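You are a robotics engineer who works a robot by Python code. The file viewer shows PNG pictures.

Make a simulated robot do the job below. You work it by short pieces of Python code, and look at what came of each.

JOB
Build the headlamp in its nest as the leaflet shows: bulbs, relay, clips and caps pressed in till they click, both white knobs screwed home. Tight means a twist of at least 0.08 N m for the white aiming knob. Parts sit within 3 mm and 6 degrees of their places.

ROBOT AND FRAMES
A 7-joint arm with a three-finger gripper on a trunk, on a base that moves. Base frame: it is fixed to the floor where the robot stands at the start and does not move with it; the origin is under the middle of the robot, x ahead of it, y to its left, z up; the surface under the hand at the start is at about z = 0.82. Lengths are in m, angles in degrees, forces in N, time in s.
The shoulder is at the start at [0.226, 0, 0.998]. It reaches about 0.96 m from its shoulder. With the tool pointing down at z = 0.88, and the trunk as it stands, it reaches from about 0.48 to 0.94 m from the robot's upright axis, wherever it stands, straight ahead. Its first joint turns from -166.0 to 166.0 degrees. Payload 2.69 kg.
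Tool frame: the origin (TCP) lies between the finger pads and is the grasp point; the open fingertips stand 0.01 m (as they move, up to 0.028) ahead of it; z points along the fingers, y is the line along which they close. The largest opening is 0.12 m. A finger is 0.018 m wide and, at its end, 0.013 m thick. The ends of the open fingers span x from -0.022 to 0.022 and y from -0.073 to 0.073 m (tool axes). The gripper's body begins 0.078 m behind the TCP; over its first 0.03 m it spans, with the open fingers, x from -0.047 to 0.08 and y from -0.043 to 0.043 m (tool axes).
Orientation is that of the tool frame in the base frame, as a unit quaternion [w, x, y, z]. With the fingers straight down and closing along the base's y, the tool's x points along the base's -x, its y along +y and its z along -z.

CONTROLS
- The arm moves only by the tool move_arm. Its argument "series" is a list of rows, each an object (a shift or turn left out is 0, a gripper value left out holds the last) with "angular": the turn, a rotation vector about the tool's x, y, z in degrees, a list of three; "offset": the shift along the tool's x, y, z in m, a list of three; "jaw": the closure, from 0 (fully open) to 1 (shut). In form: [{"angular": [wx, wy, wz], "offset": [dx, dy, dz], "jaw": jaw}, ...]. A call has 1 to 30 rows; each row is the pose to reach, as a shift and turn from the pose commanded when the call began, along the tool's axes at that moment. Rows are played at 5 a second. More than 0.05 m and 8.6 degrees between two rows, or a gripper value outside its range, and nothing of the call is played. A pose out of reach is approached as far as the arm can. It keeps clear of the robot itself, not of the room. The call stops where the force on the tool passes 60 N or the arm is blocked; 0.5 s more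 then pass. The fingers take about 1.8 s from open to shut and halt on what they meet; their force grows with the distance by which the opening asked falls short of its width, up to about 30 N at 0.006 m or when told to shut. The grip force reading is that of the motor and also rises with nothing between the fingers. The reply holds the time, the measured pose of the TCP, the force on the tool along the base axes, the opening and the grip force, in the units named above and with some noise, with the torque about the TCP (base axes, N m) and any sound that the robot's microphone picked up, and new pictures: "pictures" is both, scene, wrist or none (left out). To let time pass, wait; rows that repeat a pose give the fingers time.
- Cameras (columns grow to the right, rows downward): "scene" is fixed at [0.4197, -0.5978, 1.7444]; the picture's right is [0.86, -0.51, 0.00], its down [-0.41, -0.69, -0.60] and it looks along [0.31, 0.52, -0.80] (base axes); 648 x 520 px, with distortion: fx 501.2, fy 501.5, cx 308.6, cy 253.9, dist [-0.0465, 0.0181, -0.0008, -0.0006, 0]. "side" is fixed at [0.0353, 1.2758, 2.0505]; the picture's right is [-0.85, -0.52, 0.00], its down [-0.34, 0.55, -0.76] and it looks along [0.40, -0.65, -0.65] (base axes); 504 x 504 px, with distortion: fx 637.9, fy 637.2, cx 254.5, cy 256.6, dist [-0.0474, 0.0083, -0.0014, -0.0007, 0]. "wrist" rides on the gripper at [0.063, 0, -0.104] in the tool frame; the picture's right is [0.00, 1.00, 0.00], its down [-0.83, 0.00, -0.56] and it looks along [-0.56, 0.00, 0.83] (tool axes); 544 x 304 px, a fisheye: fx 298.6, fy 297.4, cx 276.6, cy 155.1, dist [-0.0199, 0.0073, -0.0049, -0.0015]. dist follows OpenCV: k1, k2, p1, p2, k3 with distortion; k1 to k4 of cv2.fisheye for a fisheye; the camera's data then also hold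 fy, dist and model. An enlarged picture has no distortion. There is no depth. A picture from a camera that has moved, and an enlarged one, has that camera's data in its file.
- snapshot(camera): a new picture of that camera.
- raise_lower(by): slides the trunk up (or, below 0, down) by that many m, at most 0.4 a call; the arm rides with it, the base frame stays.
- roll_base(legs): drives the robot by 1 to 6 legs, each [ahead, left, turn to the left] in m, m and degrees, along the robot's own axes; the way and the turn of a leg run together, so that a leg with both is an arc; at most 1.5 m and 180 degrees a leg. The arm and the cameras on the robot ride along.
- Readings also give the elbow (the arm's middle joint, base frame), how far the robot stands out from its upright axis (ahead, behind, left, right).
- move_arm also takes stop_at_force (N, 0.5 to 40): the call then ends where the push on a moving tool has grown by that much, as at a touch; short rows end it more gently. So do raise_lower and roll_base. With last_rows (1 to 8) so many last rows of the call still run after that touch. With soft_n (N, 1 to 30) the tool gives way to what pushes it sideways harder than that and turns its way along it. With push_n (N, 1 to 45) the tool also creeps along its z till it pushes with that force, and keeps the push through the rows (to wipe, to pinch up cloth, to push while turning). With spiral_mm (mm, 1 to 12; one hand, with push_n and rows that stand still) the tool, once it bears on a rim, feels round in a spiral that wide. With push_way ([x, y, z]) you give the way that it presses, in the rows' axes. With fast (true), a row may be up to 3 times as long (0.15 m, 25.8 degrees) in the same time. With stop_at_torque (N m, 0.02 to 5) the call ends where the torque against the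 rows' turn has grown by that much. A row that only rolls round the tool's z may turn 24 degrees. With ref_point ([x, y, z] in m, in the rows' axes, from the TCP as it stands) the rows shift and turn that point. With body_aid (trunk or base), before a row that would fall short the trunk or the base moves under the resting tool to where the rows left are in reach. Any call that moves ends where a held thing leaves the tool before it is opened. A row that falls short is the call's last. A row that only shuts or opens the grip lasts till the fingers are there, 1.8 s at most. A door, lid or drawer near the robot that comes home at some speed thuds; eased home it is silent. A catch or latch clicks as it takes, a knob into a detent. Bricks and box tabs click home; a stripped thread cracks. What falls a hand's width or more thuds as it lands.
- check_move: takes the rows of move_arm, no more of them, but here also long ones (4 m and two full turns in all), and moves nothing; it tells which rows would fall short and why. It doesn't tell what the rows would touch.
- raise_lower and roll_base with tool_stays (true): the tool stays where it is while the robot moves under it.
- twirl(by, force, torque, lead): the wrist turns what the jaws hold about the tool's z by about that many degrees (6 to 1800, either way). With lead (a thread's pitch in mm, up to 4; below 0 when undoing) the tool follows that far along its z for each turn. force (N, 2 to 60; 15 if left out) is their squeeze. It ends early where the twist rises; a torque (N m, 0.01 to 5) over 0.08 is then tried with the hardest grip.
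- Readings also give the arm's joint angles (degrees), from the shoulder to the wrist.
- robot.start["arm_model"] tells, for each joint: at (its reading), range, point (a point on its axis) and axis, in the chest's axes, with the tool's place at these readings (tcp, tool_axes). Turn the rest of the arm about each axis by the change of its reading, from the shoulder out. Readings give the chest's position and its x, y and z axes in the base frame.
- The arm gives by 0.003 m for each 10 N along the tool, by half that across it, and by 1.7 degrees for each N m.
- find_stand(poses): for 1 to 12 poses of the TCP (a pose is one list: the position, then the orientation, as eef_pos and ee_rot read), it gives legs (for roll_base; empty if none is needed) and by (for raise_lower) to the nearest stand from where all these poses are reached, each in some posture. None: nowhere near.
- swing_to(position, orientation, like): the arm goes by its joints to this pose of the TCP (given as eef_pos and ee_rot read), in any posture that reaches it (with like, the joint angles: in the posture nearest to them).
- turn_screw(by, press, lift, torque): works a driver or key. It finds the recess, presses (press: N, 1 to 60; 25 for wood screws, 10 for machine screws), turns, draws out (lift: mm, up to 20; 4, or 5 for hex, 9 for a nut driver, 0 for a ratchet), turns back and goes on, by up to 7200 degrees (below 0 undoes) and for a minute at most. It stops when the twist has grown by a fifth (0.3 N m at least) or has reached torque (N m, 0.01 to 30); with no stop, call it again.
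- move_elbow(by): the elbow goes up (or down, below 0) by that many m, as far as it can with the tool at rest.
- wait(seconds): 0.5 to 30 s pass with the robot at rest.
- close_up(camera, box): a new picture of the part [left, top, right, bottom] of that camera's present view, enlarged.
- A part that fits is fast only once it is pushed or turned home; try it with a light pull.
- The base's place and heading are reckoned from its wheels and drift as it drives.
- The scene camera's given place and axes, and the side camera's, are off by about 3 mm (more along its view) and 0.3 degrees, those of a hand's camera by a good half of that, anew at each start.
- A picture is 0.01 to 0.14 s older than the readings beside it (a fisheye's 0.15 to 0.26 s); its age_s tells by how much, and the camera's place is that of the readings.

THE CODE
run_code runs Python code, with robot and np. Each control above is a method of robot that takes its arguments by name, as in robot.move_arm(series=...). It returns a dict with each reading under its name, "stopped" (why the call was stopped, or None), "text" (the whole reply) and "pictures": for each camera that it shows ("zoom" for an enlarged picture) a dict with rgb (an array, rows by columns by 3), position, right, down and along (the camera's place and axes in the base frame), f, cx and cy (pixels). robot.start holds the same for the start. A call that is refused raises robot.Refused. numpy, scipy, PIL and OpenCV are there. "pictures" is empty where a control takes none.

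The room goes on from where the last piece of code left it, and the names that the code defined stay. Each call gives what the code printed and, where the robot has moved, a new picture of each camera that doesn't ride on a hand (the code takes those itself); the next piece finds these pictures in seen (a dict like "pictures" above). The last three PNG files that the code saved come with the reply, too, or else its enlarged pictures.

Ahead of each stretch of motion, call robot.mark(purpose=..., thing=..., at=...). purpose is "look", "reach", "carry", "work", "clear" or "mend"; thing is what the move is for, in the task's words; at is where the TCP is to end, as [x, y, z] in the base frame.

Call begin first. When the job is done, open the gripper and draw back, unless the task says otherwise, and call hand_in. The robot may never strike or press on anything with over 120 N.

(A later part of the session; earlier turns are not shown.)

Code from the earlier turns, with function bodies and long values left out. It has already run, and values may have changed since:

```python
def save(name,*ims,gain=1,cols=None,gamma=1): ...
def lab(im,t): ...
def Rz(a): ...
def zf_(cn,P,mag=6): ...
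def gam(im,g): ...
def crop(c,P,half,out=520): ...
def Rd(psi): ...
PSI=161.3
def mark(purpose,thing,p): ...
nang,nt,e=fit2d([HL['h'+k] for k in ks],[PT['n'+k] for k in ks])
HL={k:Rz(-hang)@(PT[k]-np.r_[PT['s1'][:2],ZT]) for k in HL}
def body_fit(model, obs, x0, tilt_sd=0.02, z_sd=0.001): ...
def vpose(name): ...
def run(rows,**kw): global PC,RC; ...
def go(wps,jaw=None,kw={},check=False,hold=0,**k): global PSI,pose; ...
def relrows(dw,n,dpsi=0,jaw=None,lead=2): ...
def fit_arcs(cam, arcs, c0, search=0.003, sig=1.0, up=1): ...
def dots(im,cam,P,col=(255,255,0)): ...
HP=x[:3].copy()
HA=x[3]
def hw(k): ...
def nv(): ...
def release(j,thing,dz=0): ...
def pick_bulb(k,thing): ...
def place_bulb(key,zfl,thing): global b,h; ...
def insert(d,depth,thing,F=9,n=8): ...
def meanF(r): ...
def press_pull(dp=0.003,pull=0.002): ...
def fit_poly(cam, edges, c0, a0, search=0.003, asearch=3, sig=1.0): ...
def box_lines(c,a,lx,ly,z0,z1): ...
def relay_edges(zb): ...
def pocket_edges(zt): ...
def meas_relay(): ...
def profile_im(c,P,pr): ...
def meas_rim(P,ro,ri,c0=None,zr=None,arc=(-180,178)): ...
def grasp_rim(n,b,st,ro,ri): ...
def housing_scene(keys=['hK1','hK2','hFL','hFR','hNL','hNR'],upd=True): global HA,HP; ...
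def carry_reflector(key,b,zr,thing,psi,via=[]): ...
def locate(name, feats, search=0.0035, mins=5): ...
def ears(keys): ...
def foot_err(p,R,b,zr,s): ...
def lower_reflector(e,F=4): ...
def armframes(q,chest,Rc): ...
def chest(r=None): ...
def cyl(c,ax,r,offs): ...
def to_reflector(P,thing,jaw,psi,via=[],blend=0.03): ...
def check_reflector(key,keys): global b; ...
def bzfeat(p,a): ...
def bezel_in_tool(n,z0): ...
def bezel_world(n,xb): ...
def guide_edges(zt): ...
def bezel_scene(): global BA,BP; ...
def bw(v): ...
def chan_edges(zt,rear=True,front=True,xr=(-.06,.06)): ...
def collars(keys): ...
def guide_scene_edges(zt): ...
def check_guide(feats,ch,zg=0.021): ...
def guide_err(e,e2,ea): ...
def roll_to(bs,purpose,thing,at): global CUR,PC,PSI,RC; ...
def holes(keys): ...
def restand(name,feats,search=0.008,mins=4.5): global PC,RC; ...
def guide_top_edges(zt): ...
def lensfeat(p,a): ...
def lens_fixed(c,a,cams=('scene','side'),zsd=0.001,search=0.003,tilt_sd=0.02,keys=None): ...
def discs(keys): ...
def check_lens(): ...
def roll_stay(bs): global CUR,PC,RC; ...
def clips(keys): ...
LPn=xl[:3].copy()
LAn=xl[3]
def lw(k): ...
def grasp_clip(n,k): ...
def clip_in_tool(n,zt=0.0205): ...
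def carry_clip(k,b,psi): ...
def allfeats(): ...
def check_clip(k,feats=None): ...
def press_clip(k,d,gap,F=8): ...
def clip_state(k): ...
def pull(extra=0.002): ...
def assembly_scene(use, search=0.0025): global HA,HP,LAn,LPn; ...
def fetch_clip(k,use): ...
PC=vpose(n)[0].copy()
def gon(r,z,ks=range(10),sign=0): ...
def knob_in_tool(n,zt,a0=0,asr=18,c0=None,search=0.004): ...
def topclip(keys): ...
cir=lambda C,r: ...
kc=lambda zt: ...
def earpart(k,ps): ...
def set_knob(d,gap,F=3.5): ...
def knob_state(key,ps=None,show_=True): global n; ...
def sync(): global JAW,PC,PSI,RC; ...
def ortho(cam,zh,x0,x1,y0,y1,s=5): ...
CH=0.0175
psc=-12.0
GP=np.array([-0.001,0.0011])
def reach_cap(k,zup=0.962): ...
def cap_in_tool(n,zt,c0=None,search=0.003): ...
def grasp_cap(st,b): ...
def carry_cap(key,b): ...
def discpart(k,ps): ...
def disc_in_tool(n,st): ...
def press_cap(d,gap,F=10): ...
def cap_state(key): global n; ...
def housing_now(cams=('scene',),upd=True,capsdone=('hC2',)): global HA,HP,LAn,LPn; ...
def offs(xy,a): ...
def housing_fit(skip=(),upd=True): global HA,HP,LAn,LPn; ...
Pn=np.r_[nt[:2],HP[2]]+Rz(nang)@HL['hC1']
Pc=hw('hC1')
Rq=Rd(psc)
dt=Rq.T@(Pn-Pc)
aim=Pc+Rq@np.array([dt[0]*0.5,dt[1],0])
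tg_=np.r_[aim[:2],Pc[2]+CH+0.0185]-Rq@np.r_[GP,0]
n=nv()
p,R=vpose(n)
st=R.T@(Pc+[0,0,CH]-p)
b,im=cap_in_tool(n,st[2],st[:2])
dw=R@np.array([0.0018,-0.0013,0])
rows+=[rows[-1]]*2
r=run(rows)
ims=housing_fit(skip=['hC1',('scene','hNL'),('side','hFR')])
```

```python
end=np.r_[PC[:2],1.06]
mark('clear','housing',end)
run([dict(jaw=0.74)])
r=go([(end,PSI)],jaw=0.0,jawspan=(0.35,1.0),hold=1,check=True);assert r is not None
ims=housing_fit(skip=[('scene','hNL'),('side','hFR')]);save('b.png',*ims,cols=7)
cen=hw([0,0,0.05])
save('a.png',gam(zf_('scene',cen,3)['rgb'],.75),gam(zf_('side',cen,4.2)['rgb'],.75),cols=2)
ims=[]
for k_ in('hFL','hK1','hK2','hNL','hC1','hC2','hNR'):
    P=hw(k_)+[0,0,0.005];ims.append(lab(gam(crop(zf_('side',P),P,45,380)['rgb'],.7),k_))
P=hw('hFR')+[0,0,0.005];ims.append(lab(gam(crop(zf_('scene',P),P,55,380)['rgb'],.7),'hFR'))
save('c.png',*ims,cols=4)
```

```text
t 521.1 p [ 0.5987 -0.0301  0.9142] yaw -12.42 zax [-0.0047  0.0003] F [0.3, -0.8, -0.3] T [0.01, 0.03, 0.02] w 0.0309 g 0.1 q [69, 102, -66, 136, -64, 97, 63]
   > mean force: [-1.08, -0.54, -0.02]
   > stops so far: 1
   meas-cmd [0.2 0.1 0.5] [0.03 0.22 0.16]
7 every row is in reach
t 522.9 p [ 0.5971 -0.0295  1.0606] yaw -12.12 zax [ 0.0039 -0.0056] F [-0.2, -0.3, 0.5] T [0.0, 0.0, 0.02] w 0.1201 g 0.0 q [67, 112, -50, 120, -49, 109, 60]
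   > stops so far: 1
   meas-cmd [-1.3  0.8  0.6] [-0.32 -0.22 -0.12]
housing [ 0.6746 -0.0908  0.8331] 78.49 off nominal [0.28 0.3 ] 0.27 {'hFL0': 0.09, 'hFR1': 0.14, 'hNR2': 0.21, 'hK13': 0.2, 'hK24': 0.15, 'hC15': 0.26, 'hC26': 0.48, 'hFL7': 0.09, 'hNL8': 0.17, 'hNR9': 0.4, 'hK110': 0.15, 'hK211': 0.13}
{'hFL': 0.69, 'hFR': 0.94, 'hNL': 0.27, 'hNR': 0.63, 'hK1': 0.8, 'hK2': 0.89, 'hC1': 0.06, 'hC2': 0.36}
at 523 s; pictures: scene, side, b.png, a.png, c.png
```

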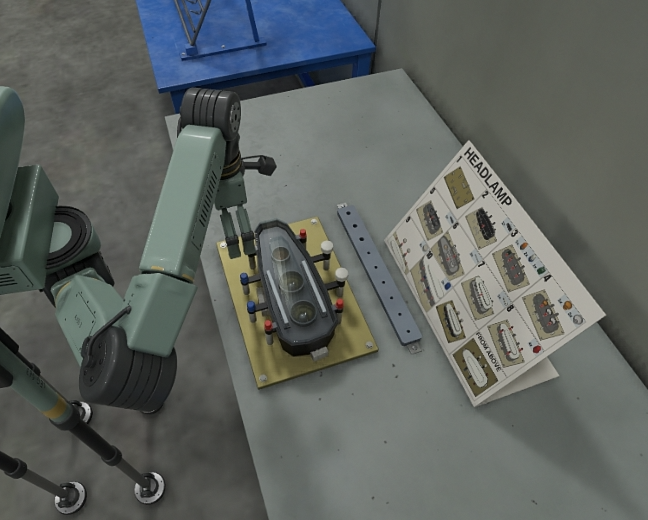

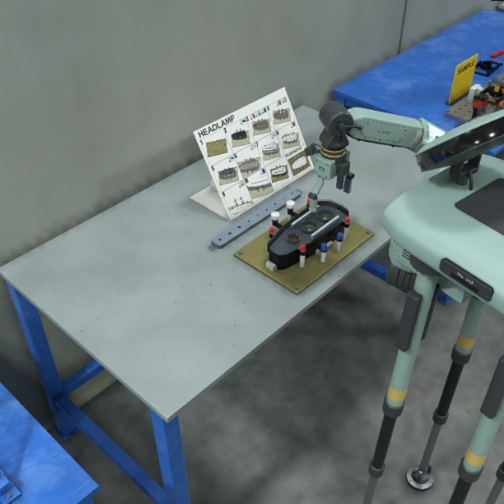

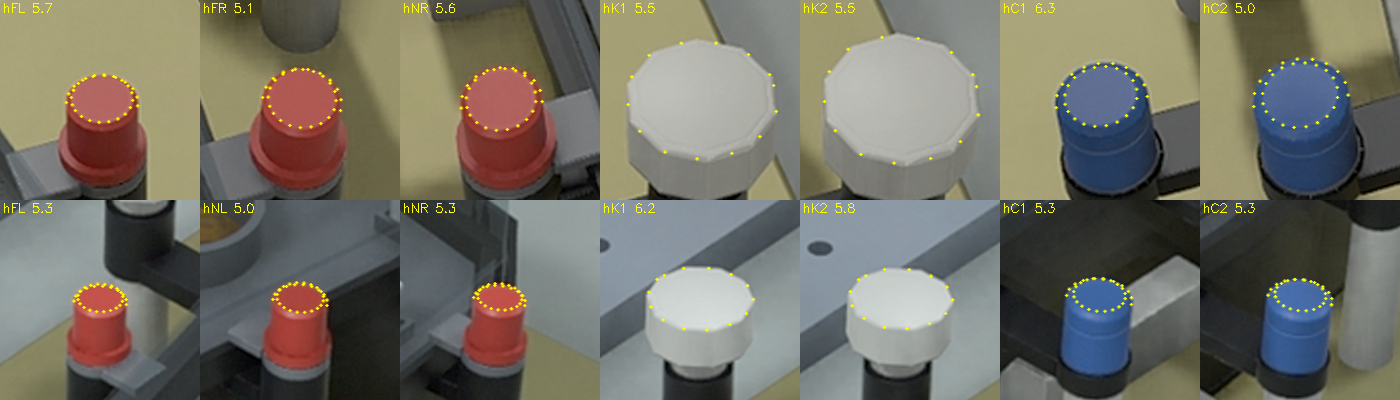

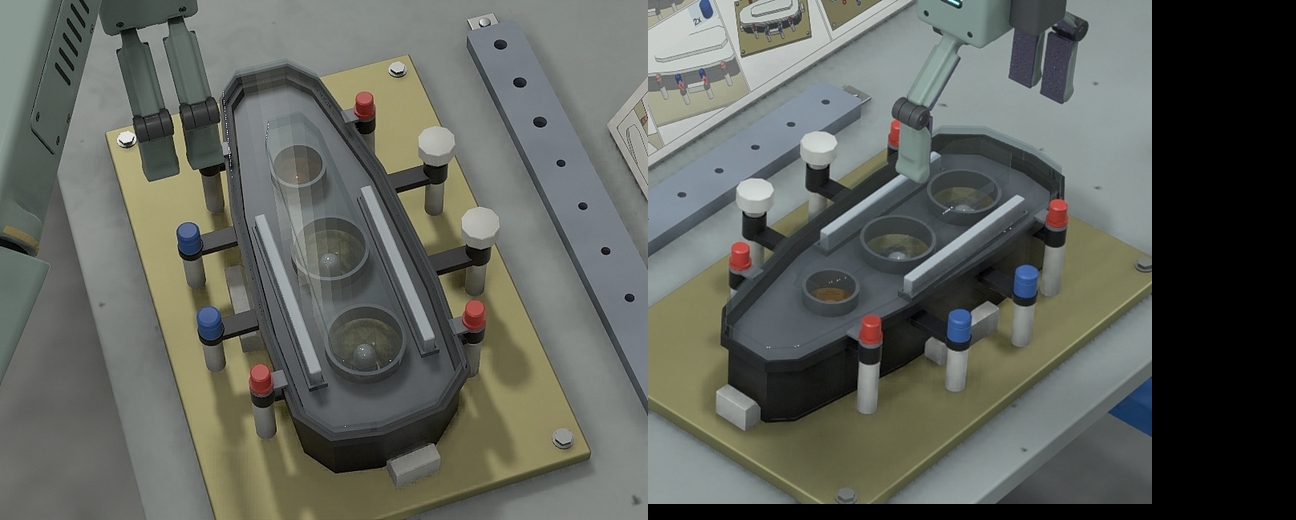

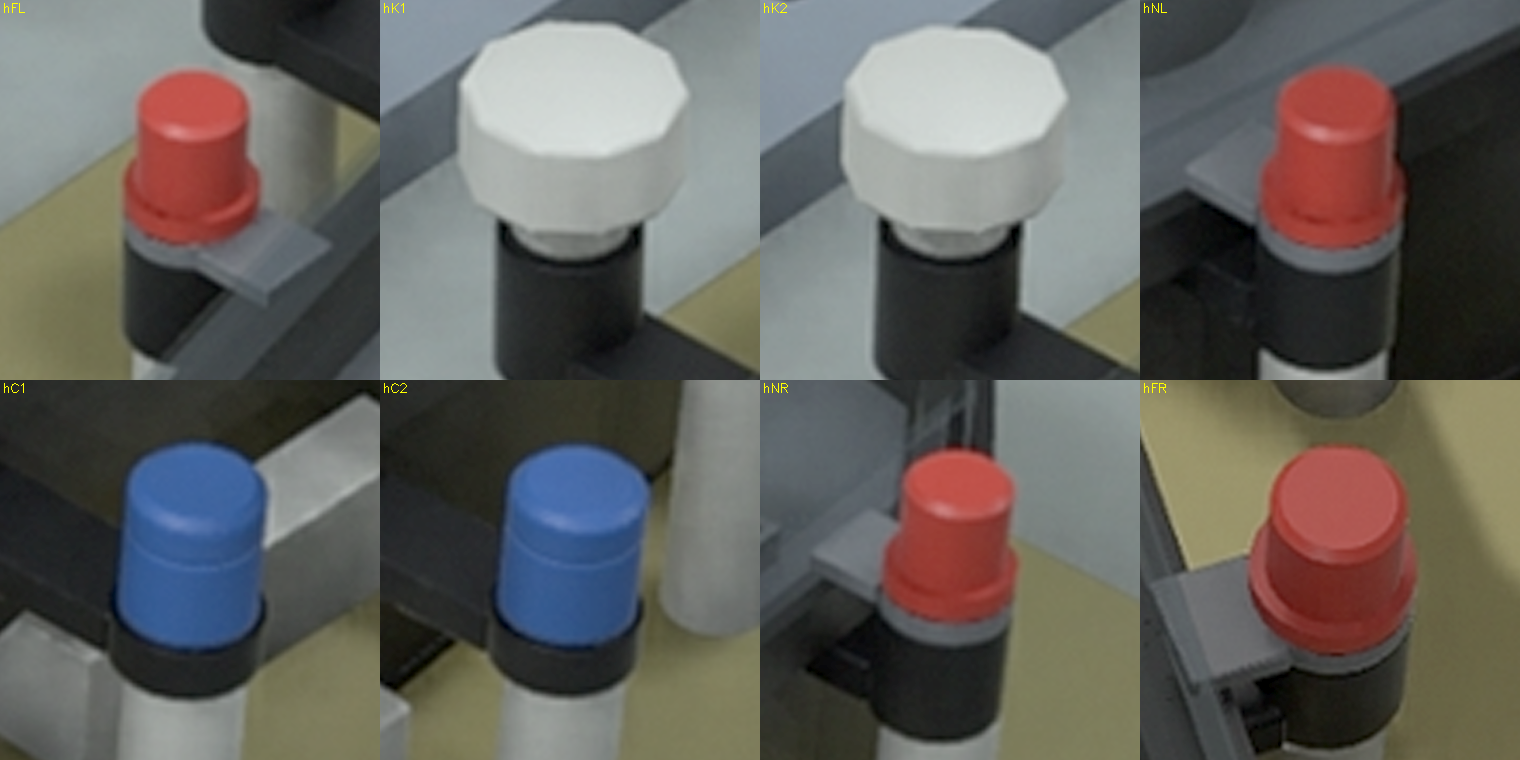

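Request:
hand_in()

```text
Handed in.
```

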